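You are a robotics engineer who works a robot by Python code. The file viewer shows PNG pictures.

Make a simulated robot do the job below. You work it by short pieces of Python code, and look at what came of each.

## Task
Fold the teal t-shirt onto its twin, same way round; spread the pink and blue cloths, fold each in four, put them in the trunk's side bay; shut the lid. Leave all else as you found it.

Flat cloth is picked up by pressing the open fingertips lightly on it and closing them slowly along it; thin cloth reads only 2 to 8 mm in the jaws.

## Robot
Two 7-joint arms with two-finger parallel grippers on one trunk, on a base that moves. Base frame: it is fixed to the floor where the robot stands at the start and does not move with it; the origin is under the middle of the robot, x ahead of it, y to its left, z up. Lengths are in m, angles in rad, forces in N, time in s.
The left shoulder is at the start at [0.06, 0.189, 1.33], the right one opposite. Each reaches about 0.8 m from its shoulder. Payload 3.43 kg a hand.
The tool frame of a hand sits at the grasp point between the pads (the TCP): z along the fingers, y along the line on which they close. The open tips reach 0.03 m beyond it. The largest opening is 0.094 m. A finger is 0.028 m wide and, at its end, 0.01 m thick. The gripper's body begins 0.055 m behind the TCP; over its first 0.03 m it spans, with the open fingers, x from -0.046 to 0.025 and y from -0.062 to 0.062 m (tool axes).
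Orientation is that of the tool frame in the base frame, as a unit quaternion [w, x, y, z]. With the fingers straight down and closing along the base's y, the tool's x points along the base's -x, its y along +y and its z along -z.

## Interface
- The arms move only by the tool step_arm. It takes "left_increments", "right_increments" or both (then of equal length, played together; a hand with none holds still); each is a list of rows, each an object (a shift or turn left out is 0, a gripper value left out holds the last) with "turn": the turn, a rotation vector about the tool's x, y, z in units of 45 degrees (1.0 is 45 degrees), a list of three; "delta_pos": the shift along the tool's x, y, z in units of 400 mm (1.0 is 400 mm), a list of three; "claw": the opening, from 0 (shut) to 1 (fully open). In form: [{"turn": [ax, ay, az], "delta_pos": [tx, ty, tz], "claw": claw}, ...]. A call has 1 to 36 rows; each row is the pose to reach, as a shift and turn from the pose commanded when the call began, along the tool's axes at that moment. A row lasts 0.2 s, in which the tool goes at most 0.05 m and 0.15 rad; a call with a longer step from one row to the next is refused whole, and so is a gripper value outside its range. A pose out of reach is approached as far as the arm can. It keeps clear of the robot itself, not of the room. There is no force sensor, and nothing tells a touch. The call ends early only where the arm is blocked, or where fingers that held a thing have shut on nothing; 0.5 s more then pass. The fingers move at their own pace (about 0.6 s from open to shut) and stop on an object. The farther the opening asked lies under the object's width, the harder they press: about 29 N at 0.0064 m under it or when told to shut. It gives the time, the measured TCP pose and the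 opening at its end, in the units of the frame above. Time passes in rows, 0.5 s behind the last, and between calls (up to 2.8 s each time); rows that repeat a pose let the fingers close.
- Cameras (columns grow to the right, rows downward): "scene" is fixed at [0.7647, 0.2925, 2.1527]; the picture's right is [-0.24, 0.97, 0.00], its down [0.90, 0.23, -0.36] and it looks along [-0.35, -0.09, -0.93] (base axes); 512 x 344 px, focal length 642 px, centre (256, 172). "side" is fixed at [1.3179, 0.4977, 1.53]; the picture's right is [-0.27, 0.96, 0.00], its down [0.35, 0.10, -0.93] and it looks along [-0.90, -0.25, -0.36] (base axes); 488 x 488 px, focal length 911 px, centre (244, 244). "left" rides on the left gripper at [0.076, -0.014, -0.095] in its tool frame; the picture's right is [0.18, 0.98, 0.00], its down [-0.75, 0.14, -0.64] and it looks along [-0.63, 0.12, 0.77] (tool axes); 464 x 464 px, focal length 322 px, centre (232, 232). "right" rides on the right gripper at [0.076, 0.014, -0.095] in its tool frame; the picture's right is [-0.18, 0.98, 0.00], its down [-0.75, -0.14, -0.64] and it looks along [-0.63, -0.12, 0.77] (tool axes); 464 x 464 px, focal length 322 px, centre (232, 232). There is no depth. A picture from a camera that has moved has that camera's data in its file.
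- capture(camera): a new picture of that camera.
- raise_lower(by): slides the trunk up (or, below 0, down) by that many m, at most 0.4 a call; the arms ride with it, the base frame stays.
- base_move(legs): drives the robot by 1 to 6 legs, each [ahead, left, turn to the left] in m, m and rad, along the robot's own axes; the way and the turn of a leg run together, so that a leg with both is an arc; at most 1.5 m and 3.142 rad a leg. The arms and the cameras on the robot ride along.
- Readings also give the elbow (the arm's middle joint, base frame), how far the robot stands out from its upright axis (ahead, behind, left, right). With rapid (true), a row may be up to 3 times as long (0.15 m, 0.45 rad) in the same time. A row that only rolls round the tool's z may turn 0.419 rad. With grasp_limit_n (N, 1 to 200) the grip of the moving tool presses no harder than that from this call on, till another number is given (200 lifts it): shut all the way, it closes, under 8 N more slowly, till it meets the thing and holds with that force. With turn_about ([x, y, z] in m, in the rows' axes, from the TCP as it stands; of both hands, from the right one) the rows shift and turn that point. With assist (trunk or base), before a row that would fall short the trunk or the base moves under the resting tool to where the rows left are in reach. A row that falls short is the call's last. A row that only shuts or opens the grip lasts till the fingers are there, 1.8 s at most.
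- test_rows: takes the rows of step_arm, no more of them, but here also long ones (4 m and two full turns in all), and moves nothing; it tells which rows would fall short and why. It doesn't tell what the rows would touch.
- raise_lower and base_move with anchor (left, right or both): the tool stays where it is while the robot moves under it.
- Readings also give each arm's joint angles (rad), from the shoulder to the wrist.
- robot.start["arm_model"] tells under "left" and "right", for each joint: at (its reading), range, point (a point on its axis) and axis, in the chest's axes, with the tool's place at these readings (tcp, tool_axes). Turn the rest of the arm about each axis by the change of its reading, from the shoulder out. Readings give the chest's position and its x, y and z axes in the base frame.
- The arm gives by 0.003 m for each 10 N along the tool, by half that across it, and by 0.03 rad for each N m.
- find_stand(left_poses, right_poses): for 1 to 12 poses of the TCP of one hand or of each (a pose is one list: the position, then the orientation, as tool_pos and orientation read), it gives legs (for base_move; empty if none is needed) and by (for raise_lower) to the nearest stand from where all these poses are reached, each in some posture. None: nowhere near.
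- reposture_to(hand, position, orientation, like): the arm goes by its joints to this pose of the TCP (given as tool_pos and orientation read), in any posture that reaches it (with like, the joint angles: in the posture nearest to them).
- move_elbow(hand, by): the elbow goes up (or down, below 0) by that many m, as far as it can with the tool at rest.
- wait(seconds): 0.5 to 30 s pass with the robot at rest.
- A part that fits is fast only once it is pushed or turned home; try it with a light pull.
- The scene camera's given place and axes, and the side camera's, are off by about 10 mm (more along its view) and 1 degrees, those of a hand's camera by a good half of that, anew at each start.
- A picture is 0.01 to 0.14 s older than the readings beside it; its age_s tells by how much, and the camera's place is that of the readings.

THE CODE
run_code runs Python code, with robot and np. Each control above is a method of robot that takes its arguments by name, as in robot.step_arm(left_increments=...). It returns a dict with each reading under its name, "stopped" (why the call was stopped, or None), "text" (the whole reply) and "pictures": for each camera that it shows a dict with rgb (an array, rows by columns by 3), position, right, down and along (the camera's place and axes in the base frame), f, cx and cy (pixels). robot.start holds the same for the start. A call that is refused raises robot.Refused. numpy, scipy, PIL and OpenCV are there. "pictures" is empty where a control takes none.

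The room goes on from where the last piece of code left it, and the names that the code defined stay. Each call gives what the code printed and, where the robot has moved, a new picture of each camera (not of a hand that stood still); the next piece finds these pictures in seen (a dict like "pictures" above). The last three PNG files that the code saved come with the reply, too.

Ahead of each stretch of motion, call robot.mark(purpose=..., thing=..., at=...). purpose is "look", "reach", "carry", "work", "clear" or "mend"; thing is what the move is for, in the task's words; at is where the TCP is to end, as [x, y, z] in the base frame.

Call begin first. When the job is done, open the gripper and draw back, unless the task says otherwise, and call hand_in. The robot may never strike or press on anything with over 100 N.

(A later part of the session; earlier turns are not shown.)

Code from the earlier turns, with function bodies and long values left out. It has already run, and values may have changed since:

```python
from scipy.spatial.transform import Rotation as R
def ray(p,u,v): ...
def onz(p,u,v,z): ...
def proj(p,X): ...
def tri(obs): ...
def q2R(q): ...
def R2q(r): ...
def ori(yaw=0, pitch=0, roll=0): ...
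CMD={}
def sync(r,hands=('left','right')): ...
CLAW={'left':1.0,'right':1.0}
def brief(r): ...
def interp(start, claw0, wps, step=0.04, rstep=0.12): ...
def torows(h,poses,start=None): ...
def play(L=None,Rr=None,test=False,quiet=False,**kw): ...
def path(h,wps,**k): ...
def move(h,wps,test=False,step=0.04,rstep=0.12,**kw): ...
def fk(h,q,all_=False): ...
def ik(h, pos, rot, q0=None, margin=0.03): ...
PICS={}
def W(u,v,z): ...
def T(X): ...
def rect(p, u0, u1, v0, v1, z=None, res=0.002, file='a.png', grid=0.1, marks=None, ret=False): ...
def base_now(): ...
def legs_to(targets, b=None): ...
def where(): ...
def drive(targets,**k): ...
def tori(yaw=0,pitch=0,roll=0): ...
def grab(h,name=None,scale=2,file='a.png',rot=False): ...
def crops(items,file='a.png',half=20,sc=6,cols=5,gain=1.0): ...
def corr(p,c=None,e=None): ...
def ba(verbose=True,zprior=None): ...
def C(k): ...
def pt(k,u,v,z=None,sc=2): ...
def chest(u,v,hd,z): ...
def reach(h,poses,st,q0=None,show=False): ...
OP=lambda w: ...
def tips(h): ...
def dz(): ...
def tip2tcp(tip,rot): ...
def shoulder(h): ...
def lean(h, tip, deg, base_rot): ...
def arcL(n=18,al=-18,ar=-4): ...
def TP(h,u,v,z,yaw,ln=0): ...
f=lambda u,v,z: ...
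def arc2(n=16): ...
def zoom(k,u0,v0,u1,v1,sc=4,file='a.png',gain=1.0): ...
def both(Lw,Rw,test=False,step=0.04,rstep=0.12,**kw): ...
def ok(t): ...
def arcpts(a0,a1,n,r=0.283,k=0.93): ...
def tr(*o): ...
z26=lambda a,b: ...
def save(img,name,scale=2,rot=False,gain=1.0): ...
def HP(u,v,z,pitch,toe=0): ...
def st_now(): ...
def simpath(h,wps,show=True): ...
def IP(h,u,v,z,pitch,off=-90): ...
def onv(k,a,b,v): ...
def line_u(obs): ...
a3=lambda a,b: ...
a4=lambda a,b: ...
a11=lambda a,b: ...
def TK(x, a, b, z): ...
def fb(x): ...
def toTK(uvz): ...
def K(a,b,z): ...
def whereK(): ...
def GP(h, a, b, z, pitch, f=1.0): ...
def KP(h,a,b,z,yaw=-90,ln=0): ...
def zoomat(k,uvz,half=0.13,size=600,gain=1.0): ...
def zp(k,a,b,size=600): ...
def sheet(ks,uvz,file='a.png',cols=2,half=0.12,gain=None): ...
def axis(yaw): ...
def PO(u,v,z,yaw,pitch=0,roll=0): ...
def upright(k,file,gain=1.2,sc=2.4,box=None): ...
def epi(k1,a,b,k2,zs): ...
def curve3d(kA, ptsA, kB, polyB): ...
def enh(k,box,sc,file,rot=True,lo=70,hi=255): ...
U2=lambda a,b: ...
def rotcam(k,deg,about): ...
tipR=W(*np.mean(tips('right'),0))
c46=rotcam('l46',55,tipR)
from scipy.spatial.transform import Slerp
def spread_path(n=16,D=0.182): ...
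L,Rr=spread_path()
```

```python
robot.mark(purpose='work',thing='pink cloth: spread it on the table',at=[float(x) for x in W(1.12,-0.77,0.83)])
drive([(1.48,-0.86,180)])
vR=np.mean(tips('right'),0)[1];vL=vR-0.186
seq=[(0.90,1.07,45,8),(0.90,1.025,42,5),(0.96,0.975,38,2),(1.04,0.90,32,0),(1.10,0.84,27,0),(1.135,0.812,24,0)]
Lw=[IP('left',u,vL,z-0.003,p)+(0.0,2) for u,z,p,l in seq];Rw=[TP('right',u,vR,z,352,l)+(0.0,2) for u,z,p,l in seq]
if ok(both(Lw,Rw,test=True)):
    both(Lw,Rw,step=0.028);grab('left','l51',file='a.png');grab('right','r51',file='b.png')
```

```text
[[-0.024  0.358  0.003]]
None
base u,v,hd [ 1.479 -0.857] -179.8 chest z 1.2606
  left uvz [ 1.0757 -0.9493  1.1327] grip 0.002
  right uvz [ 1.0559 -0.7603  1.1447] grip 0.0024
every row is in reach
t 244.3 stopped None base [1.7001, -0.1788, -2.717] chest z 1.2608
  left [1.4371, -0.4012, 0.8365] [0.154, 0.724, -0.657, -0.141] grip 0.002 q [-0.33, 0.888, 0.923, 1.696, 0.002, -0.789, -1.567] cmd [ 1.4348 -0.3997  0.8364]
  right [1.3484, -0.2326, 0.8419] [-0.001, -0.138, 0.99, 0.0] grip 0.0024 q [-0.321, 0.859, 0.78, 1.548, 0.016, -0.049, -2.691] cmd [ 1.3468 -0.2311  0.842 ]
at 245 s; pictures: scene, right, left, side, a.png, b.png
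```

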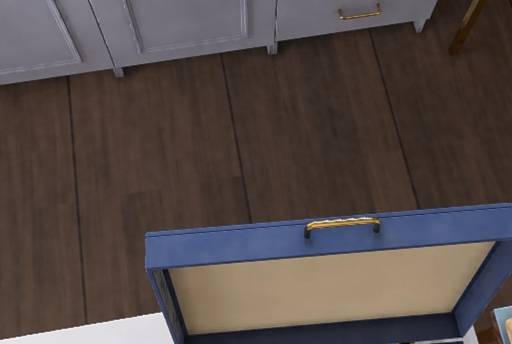

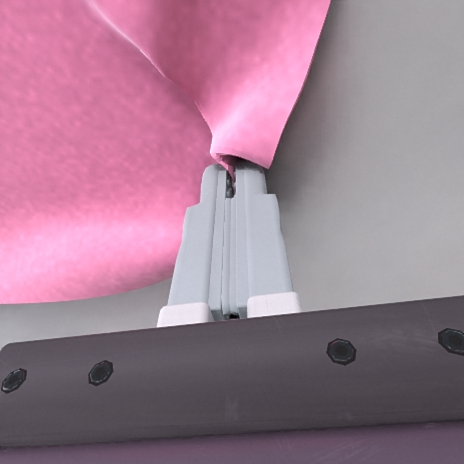

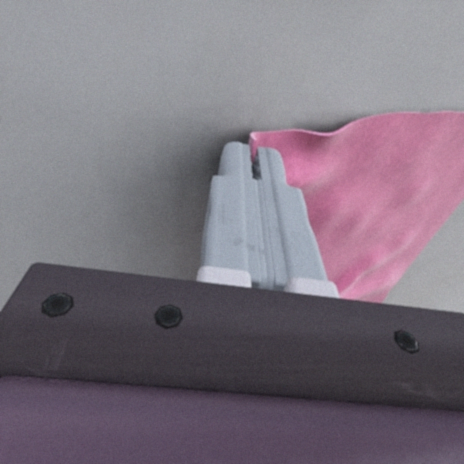

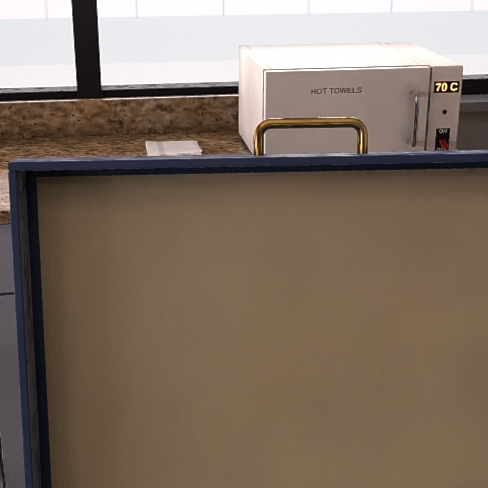

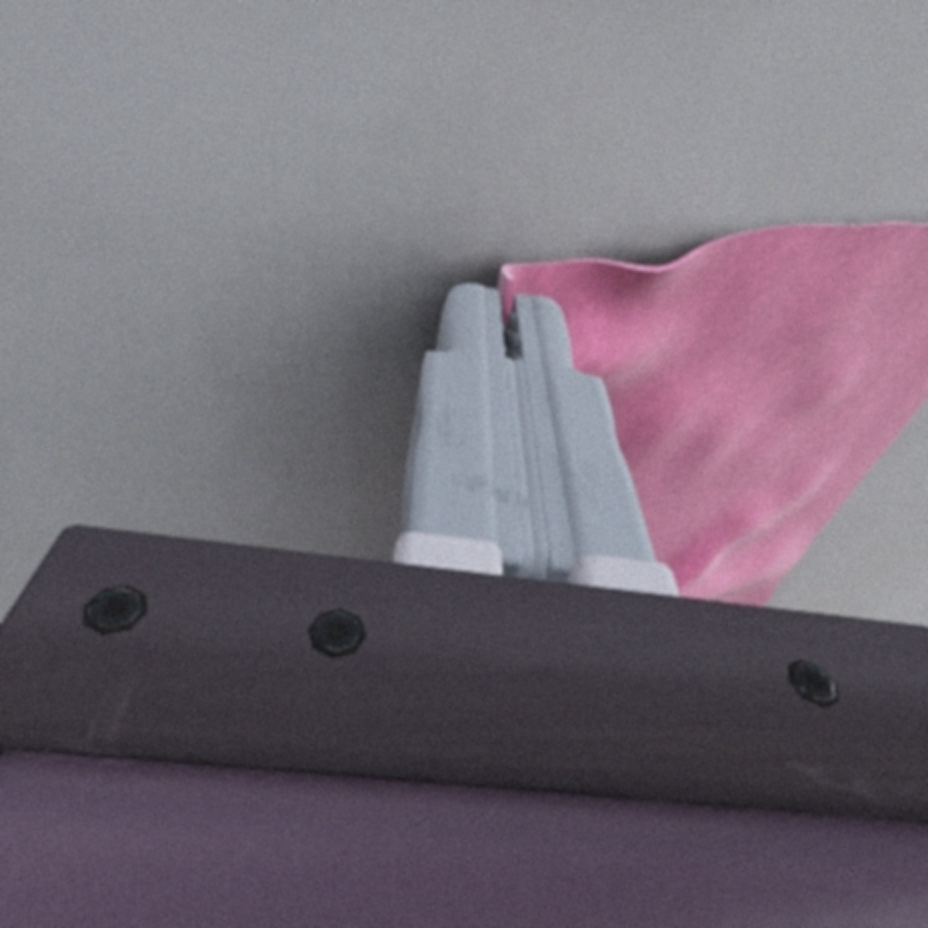

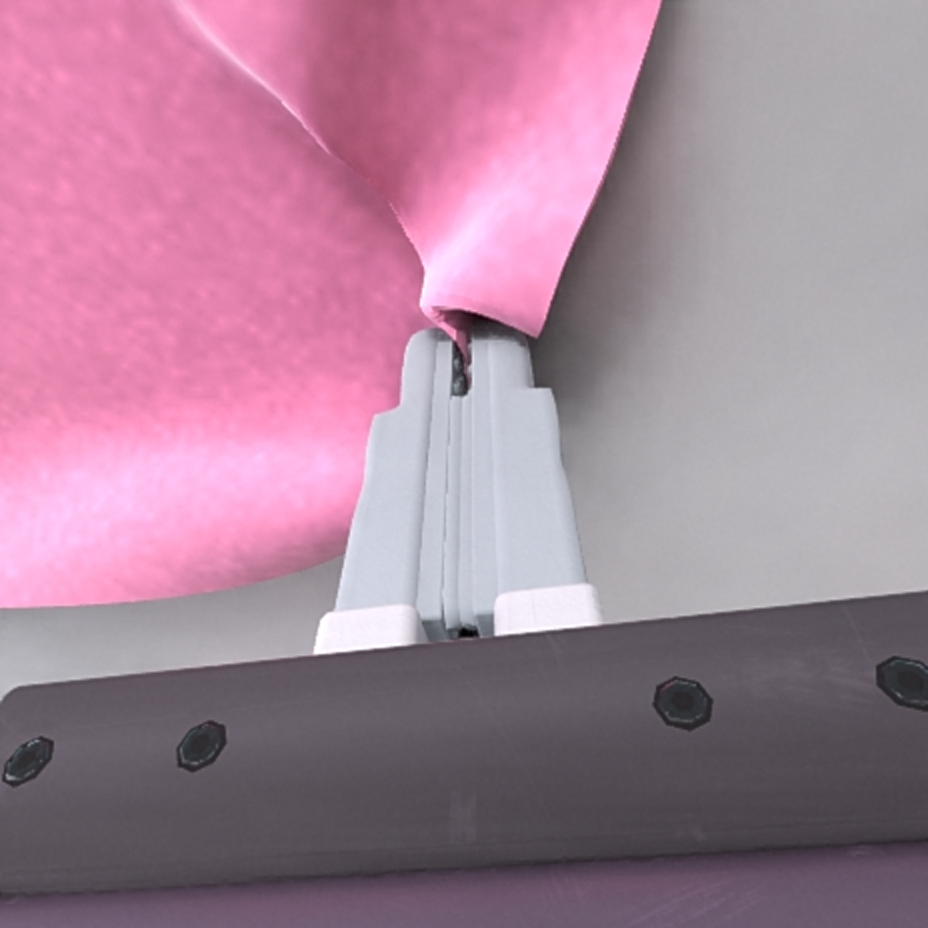

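```python
c=np.mean(tips('right'),0)[:2]-np.array([0.002,-0.001]);ax=-axis(352)
move('right',[TP('right',*c,0.8005,352)+(0.0,2),TP('right',*(c+ax*0.028),0.8005,352)+(OP(0.052),7)],quiet=True);dz();grab('right','r52',file='a.png')
robot.mark(purpose='clear',thing='pink cloth',at=[float(x) for x in W(1.10,-0.72,1.10)])
c2=c+ax*0.028
Lw=[IP('left',1.15,vL,0.812,20)+(OP(0.03),3),IP('left',1.168,vL,0.825,16)+(OP(0.03),2),IP('left',1.15,vL-0.02,0.90,12)+(OP(0.06),),IP('left',1.02,vL-0.06,1.06,3)+(1.0,)]
Rw=[TP('right',*c2,0.81,352)+(None,3),TP('right',*c2,0.84,352)+(None,2),TP('right',1.13,-0.72,0.92,330)+(OP(0.07),),TP('right',1.04,-0.70,1.07,272)+(1.0,)]
if ok(both(Lw,Rw,test=True)):
    both(Lw,Rw,rstep=0.14);grab('left','l53',file=None);grab('right','r53',file=None)
    rect(C('r53'),0.8,1.25,-1.05,-0.6,z=0.80,res=0.0006,grid=0.05,file='b.png');rect(C('l53'),0.8,1.25,-1.05,-0.6,z=0.80,res=0.0006,grid=0.05,file='c.png')
```

```text
give (measured-commanded) uvz mm: {'left': [1.3, -2.1, 0.4], 'right': [-0.8, -2.8, 1.4]} z 0.8368 0.8319 grip 0.002 0.052
left hand would fall short: row 14, 15 (row 14: the arm can't take that pose from this posture; short by 0.017 m and 0.017 rad; another posture of the arm reaches the last pose; with assist the robot looks for a place from which the rows are in reach)
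at 247 s; pictures: scene, right, side, a.png
```

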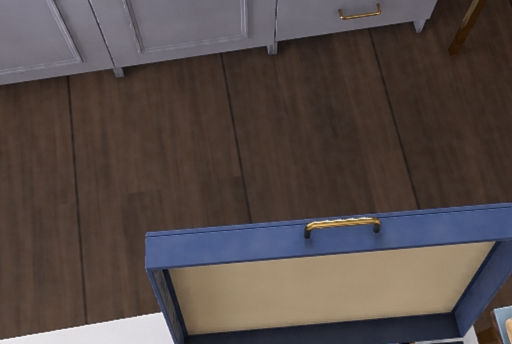

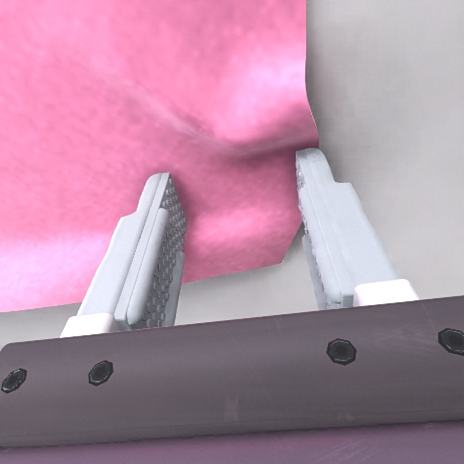

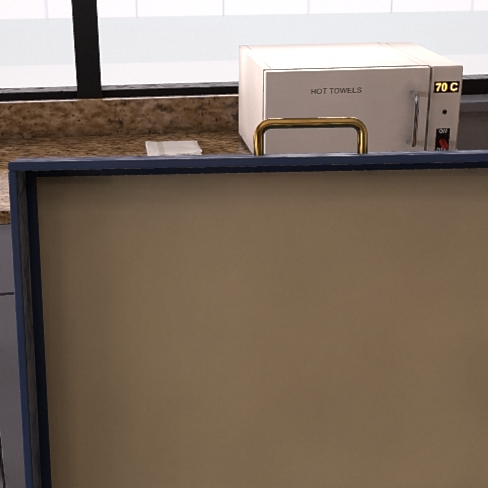

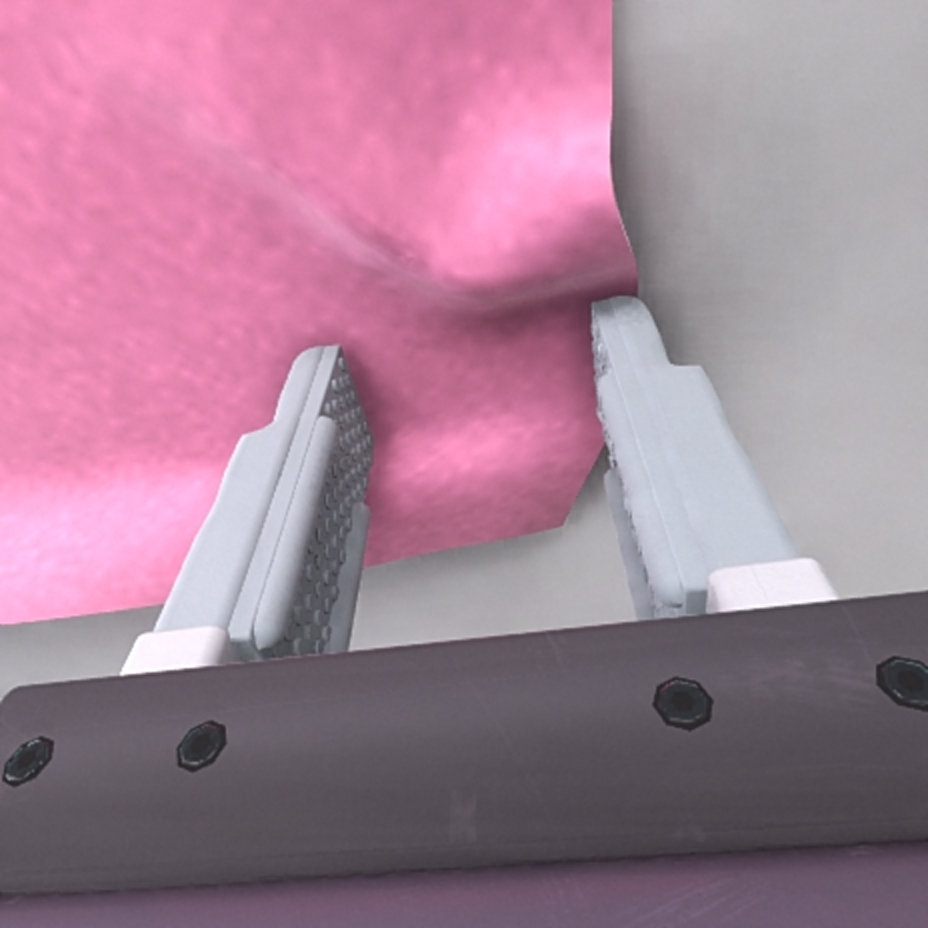

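```python
def ipseq(h,pts,off=-90):
    # pts: (u,v,z,pitch,claw,n); first is the start
    out=[]
    for a,b in zip(pts,pts[1:]):
        for i in range(1,b[5]+1):
            x=np.array(a[:5])+(np.array(b[:5])-np.array(a[:5]))*i/b[5]
            out.append(IP(h,*x[:4],off=off)+(x[4],))
    return out
L=ipseq('left',[(1.135,vL,0.809,24,0,0),(1.15,vL,0.812,20,OP(0.03),3),(1.168,vL,0.825,16,OP(0.03),2),(1.15,vL-0.02,0.90,12,OP(0.06),3),(1.02,vL-0.07,1.06,3,1.0,10)])
Rr=interp(CMD['right'],CLAW['right'],[TP('right',*c2,0.81,352)+(None,3),TP('right',*c2,0.84,352)+(None,2),TP('right',1.13,-0.72,0.92,335)+(OP(0.07),3),TP('right',1.04,-0.69,1.07,272)+(1.0,10)],rstep=0.14)
if ok(play(L,Rr,test=True)):
    play(L,Rr);grab('left','l53',file=None);grab('right','r53',file=None)
    rect(C('r53'),0.8,1.25,-1.05,-0.6,z=0.80,res=0.0006,grid=0.05,file='b.png');rect(C('l53'),0.8,1.25,-1.05,-0.6,z=0.80,res=0.0006,grid=0.05,file='c.png')
```

```text
every row is in reach
t 251.0 stopped None base [1.7001, -0.1788, -2.717] chest z 1.2645
  left [1.3489, -0.5136, 1.0908] [0.022, 0.819, -0.573, -0.015] grip 0.0936 q [-0.066, 0.372, 0.464, 1.669, 0.0, 0.581, -1.574] cmd [ 1.3478 -0.5112  1.09  ]
  right [1.2328, -0.2072, 1.1002] [0.0, 0.528, 0.849, -0.001] grip 0.094 q [-0.061, 0.414, 0.304, 1.808, 0.003, 0.613, -1.548] cmd [ 1.2311 -0.2052  1.1   ]
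at 251 s; pictures: scene, right, left, side, b.png, c.png
```

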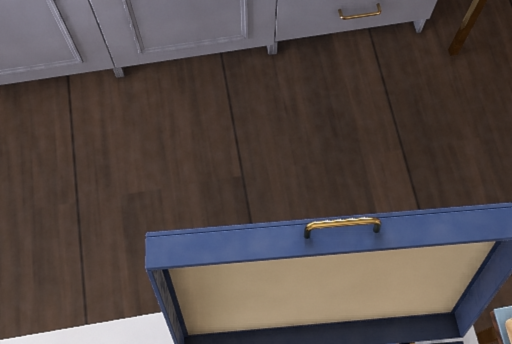

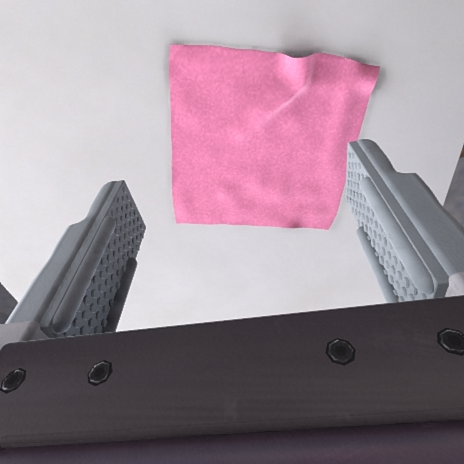

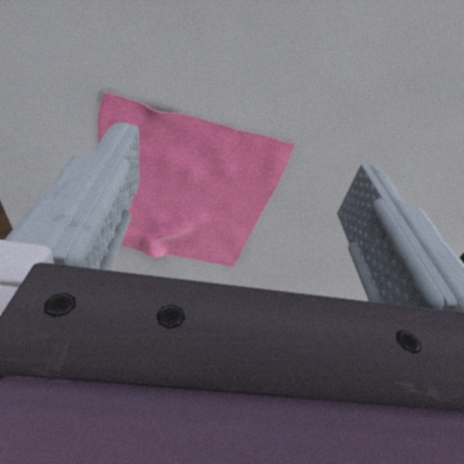

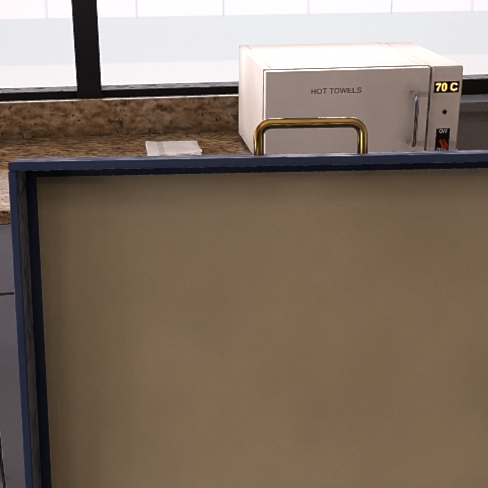

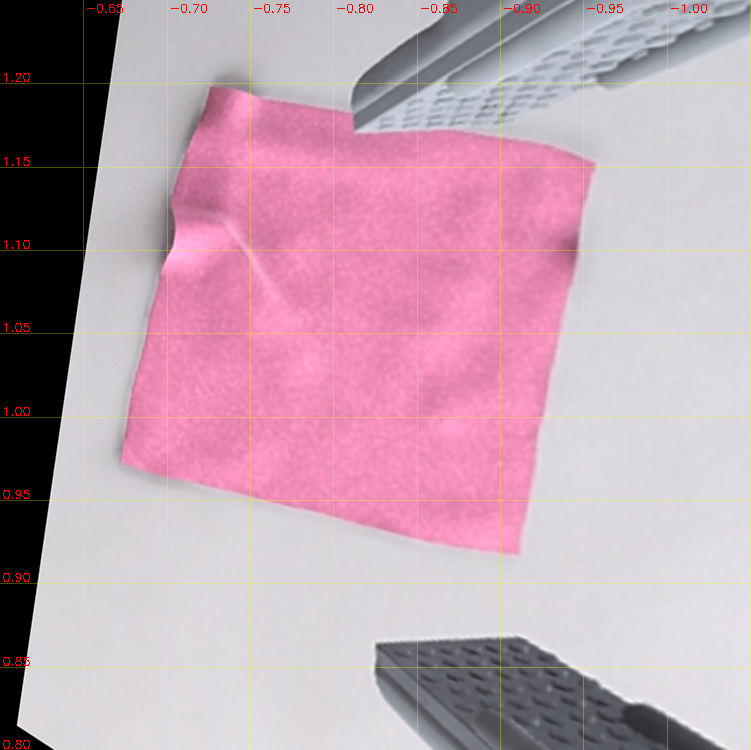

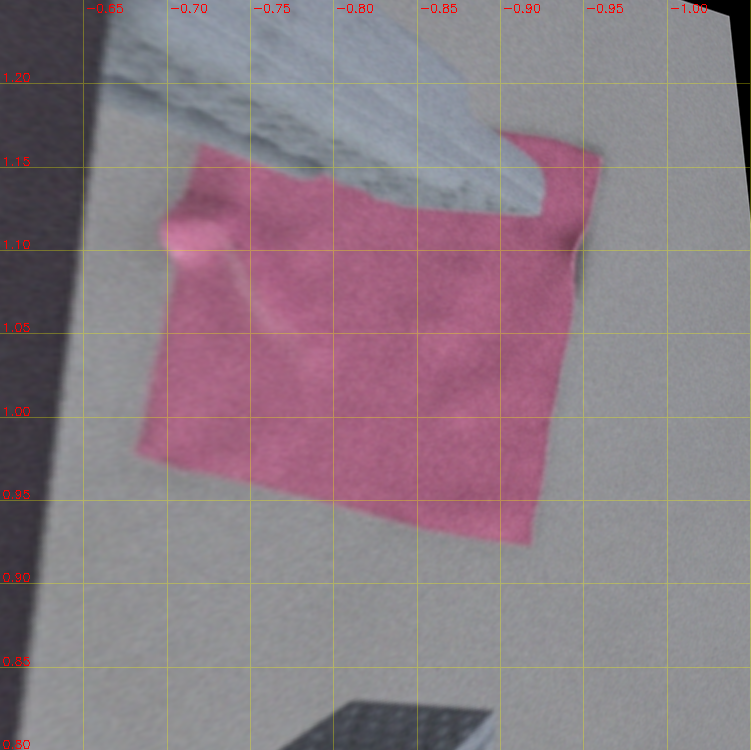

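```python
sheet(['r43','r45','r41','l43'],(0.82,-0.32,0.815),file='a.png',half=0.125,gain=1.2)
rect(C('r45'),0.70,0.96,-0.47,-0.17,z=0.805,res=0.0003,grid=0.02,file='b.png')
```

```text
at 251 s; pictures: a.png, b.png
```

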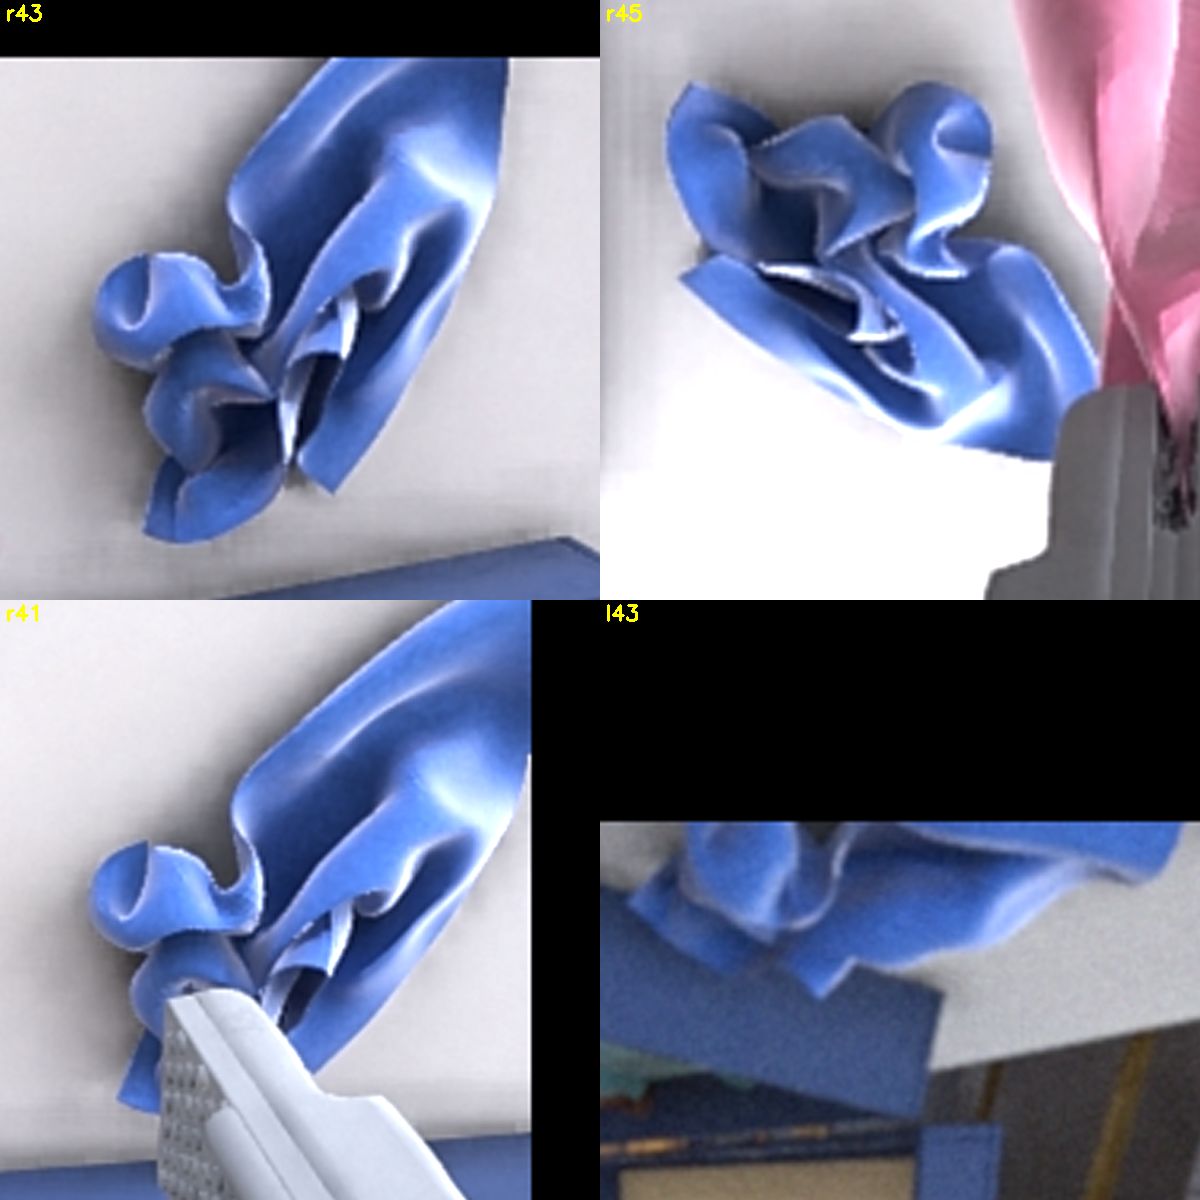

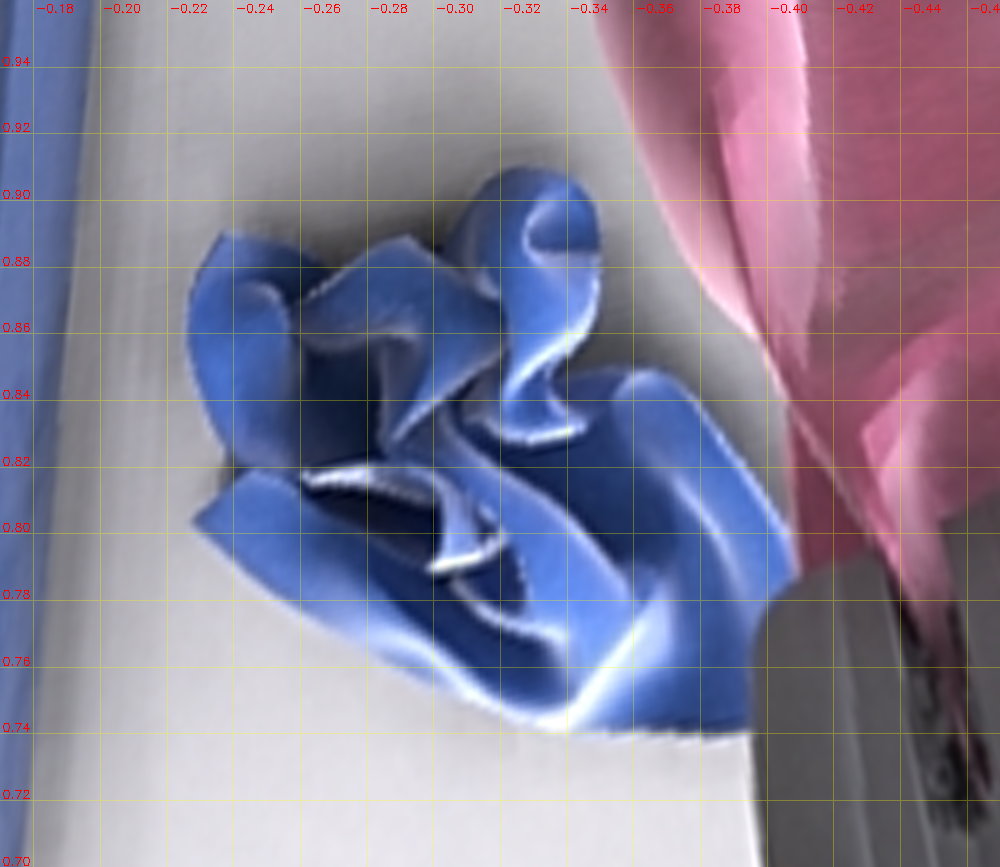

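```python
robot.mark(purpose='reach',thing='blue cloth, two corners',at=[float(x) for x in W(0.79,-0.25,0.83)])
drive([(1.315,-0.37,180)])
Lw=[TP('left',0.79,-0.44,0.96,140)+(OP(0.06),),TP('left',0.765,-0.395,0.865,175)+(OP(0.04),)]
Rw=[TP('right',0.82,-0.23,0.97,195)+(OP(0.06),),TP('right',0.80,-0.255,0.865,146)+(OP(0.04),)]
t=both(Lw,Rw,test=True)
if ok(t):
    both(Lw,Rw,rstep=0.14);grab('left','l54',file=None);grab('right','r54',file='c.png')
    rect(C('l54'),0.70,0.88,-0.47,-0.30,z=0.803,res=0.0003,grid=0.02,marks=tips('left'),file='a.png')
    rect(C('r54'),0.72,0.90,-0.34,-0.17,z=0.803,res=0.0003,grid=0.02,marks=tips('right'),file='b.png')
```

```text
[[ 0.163 -0.488 -0.004]]
None
base u,v,hd [ 1.318 -0.383] -180.3 chest z 1.2644
  left uvz [ 0.8601 -0.5404  1.0902] grip 0.0936
  right uvz [ 0.8805 -0.2132  1.1   ] grip 0.094
every row is in reach
t 258.8 stopped None base [1.3595, 0.1891, -2.727] chest z 1.2645
  left [0.8595, -0.0486, 0.895] [0.0, 0.986, 0.165, -0.001] grip 0.0396 q [-0.335, 1.297, 0.251, 0.845, 0.0, 0.744, 0.253] cmd [ 0.8596 -0.0482  0.895 ]
  right [0.8345, 0.0928, 0.8956] [-0.003, 0.996, -0.087, 0.0] grip 0.04 q [-0.145, 1.115, 0.311, 1.22, -0.01, 0.499, 0.745] cmd [0.8344 0.0939 0.895 ]
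at 259 s; pictures: scene, right, left, side, c.png, a.png, b.png
```

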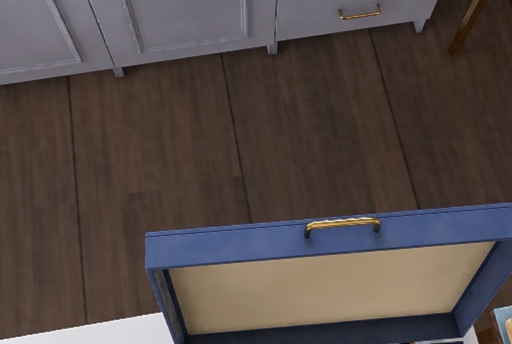

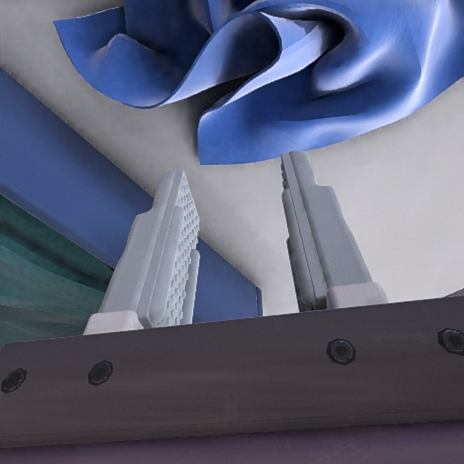

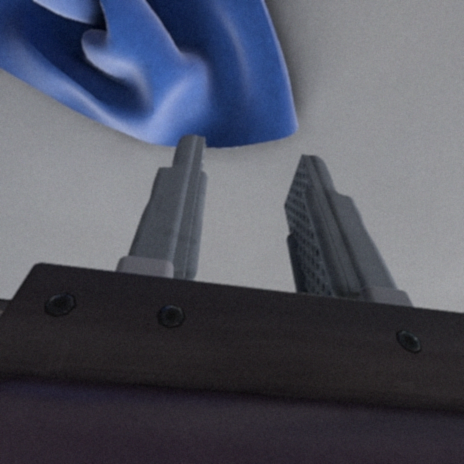

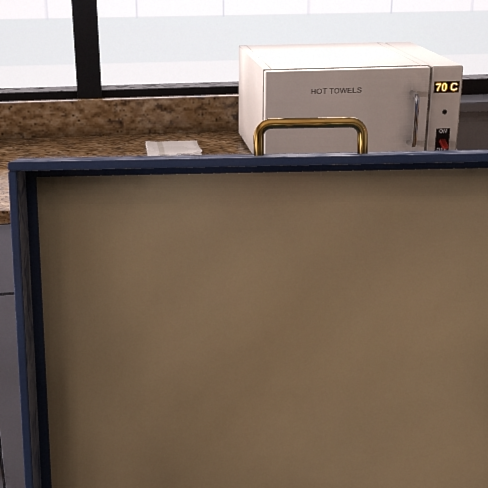

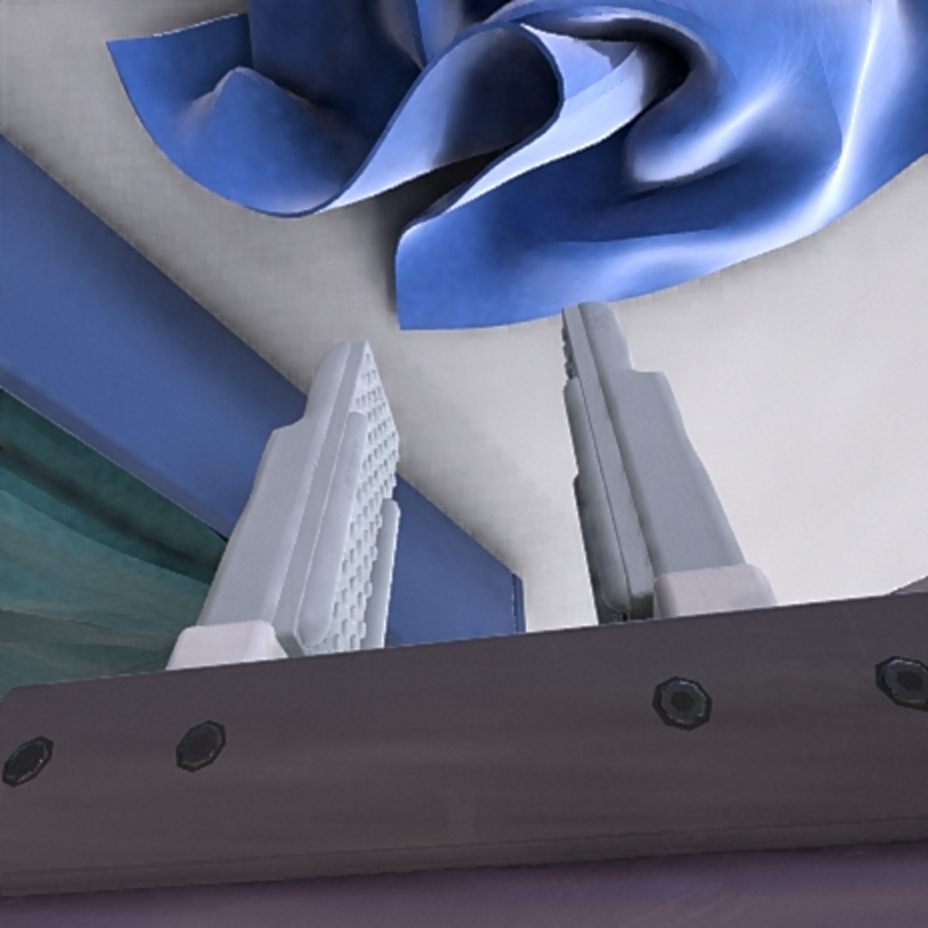

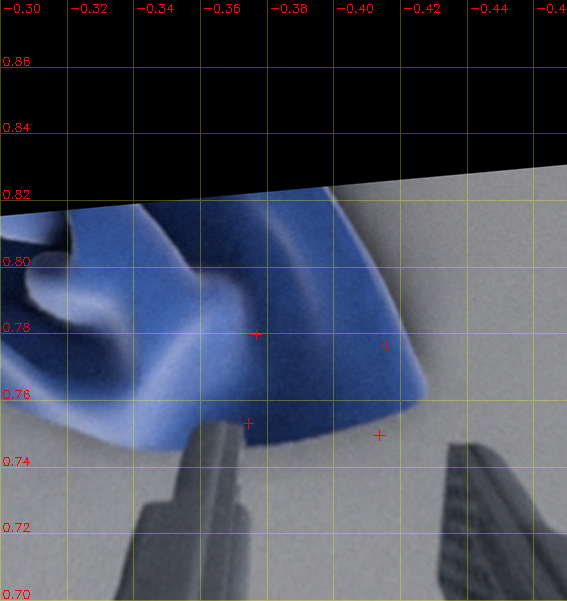

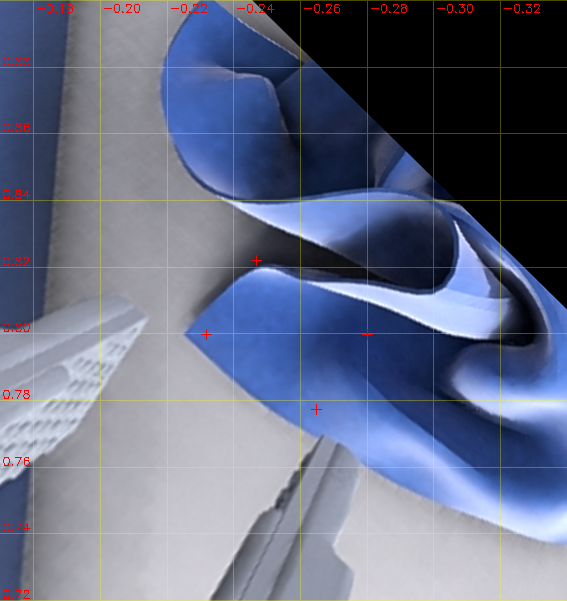

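```python
import inspect
where()
grab('left','l55',file='a.png');grab('right','r55',file='b.png');grab('scene','s55',file='c.png')
print(np.round(tips('left'),3));print(np.round(tips('right'),3))
```

```text
base u,v,hd [ 1.318 -0.383] -180.3 chest z 1.2645
  left uvz [ 0.7647 -0.3953  0.895 ] grip 0.0396
  right uvz [ 0.7997 -0.256   0.8956] grip 0.04
[[ 0.776 -0.416  0.865]
 [ 0.78  -0.377  0.865]
 [ 0.749 -0.414  0.865]
 [ 0.753 -0.374  0.865]]
[[ 0.8   -0.28   0.865]
 [ 0.822 -0.247  0.866]
 [ 0.777 -0.265  0.865]
 [ 0.8   -0.232  0.866]]
at 259 s; pictures: a.png, b.png, c.png
```

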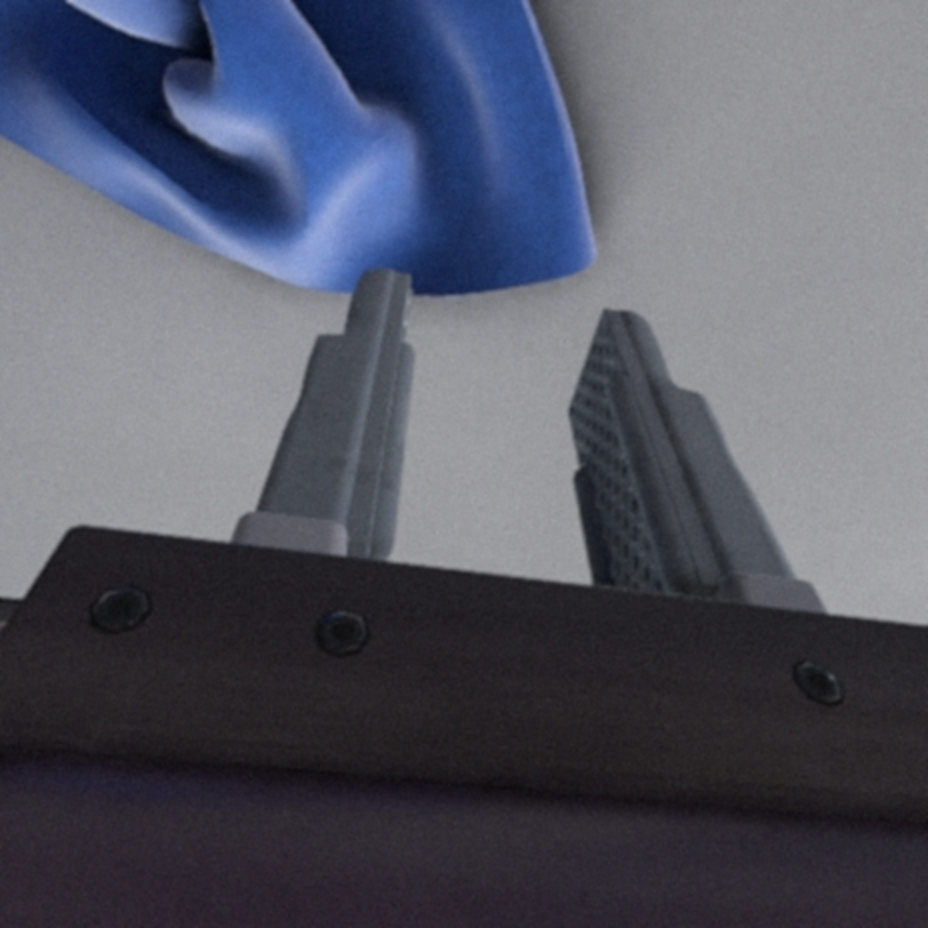

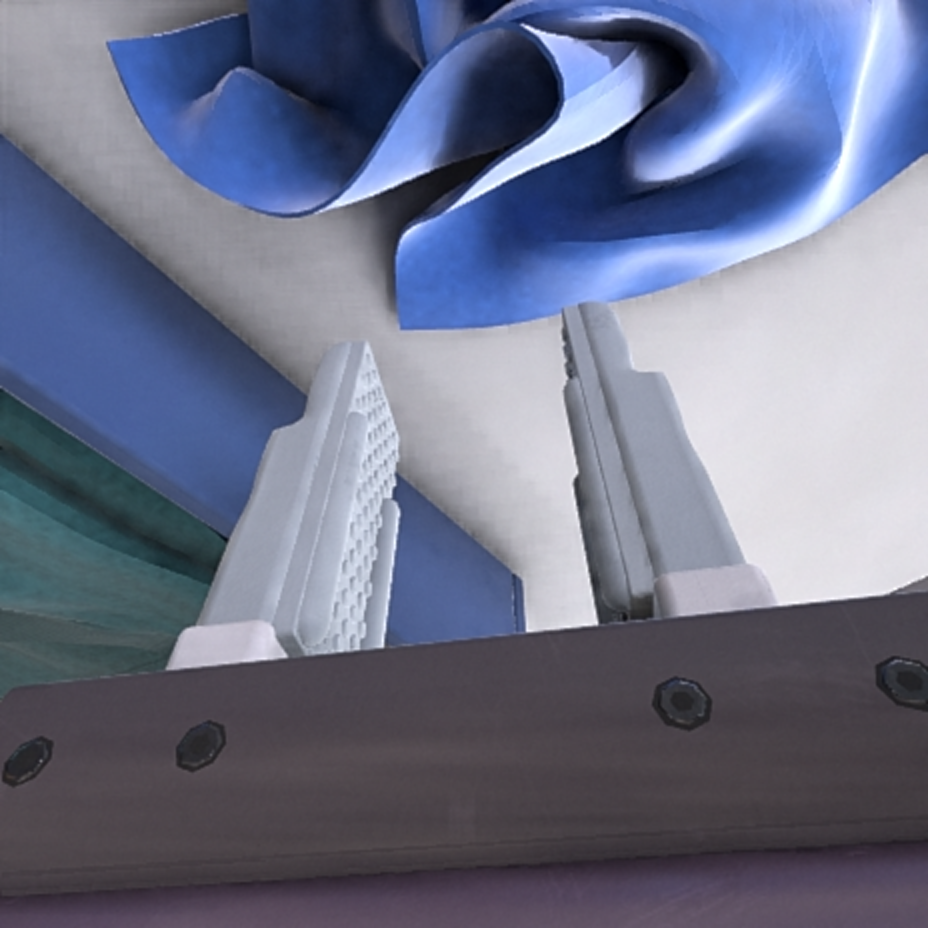

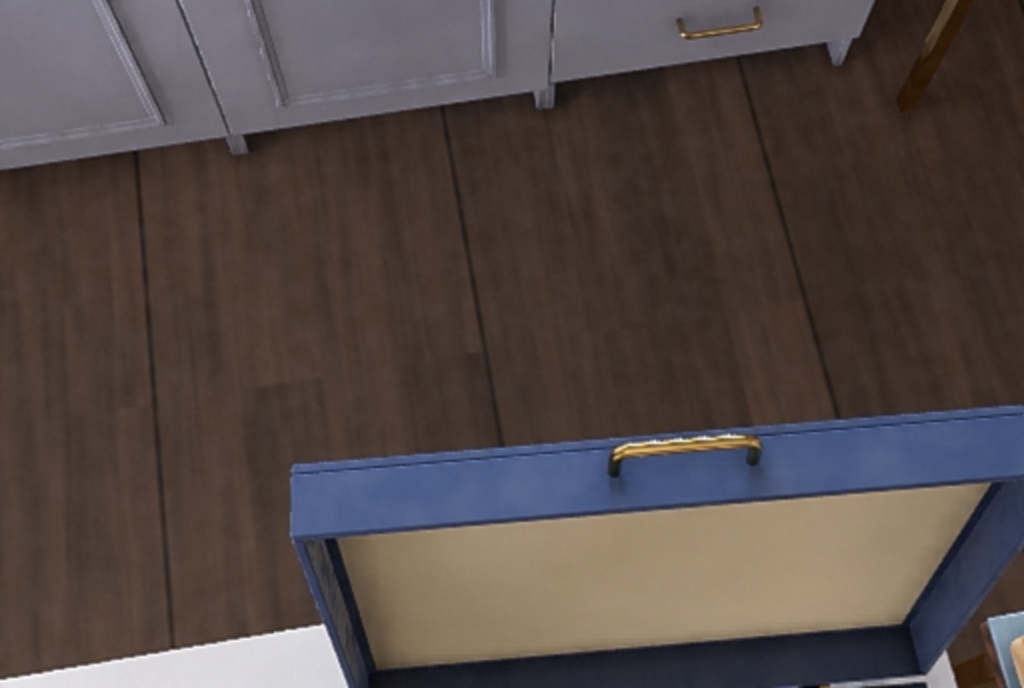

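```python
def foot(u,v,yaw,w):
    ax=axis(yaw);d=np.array([np.cos(np.radians(yaw)),np.sin(np.radians(yaw))])
    return [np.array([u,v])+ax*s*(w/2+t)+d*k*0.011 for s in(1,-1) for t in(0,0.008) for k in(1,-1)]
rect(C('l55'),0.70,0.92,-0.48,-0.18,z=0.801,res=0.0004,grid=0.02,marks=foot(0.768,-0.395,175,0.04),file='a.png')
rect(C('r55'),0.70,0.92,-0.48,-0.18,z=0.801,res=0.0004,grid=0.02,marks=foot(0.794,-0.254,146,0.04),file='b.png')
```

```text
at 259 s; pictures: a.png, b.png
```

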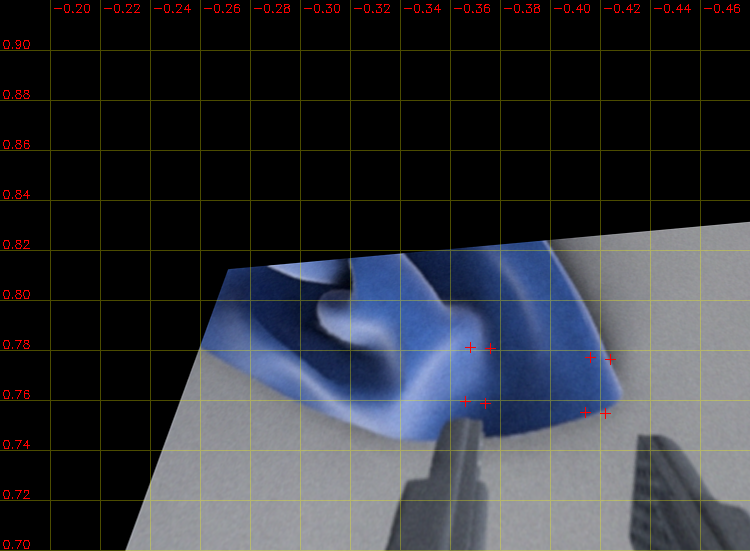

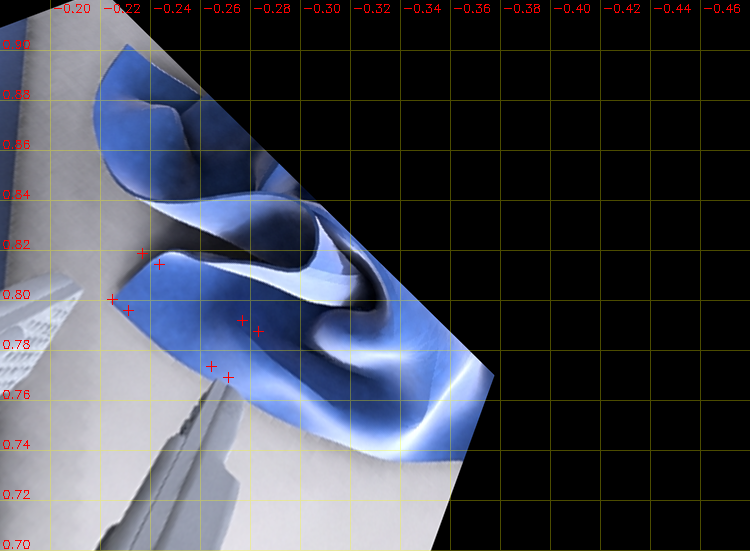

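```python
import linecache
robot.mark(purpose='reach',thing='blue cloth, two corners',at=[float(x) for x in W(0.793,-0.256,0.831)])
cL=np.array([0.767,-0.395]);cR=np.array([0.793,-0.256]);zL=0.7972;zR=0.8008
eL=cL+axis(175)*0.018;eR=cR-axis(146)*0.018
Lw=[TP('left',*cL,0.815,175)+(OP(0.04),2),TP('left',*cL,zL,175)+(OP(0.04),3),TP('left',*cL,zL,175)+(OP(0.04),1),TP('left',*eL,zL,175)+(0.0,7)]
Rw=[TP('right',*cR,0.817,146)+(OP(0.04),2),TP('right',*cR,zR,146)+(OP(0.04),3),TP('right',*cR,zR,146)+(OP(0.04),1),TP('right',*eR,zR,146)+(0.0,7)]
if ok(both(Lw,Rw,test=True)):
    both(Lw,Rw);dz();grab('left','l56',file='a.png');grab('right','r56',file='b.png')
```

```text
every row is in reach
t 261.8 stopped None base [1.3595, 0.1891, -2.727] chest z 1.2645
  left [0.8557, -0.0301, 0.8277] [0.0, 0.986, 0.165, 0.0] grip 0.0024 q [-0.37, 1.59, 0.148, 0.616, -0.002, 0.784, 0.288] cmd [ 0.8555 -0.0304  0.8272]
  right [0.8255, 0.0721, 0.8322] [-0.001, 0.996, -0.087, -0.002] grip 0.0024 q [-0.171, 1.381, 0.241, 0.974, -0.009, 0.543, 0.77] cmd [0.8253 0.0724 0.8308]
give (measured-commanded) uvz mm: {'left': [0.3, 0.2, 0.5], 'right': [0.1, -0.3, 1.4]} z 0.8277 0.8322 grip 0.0024 0.0024
at 262 s; pictures: scene, right, left, side, a.png, b.png
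```

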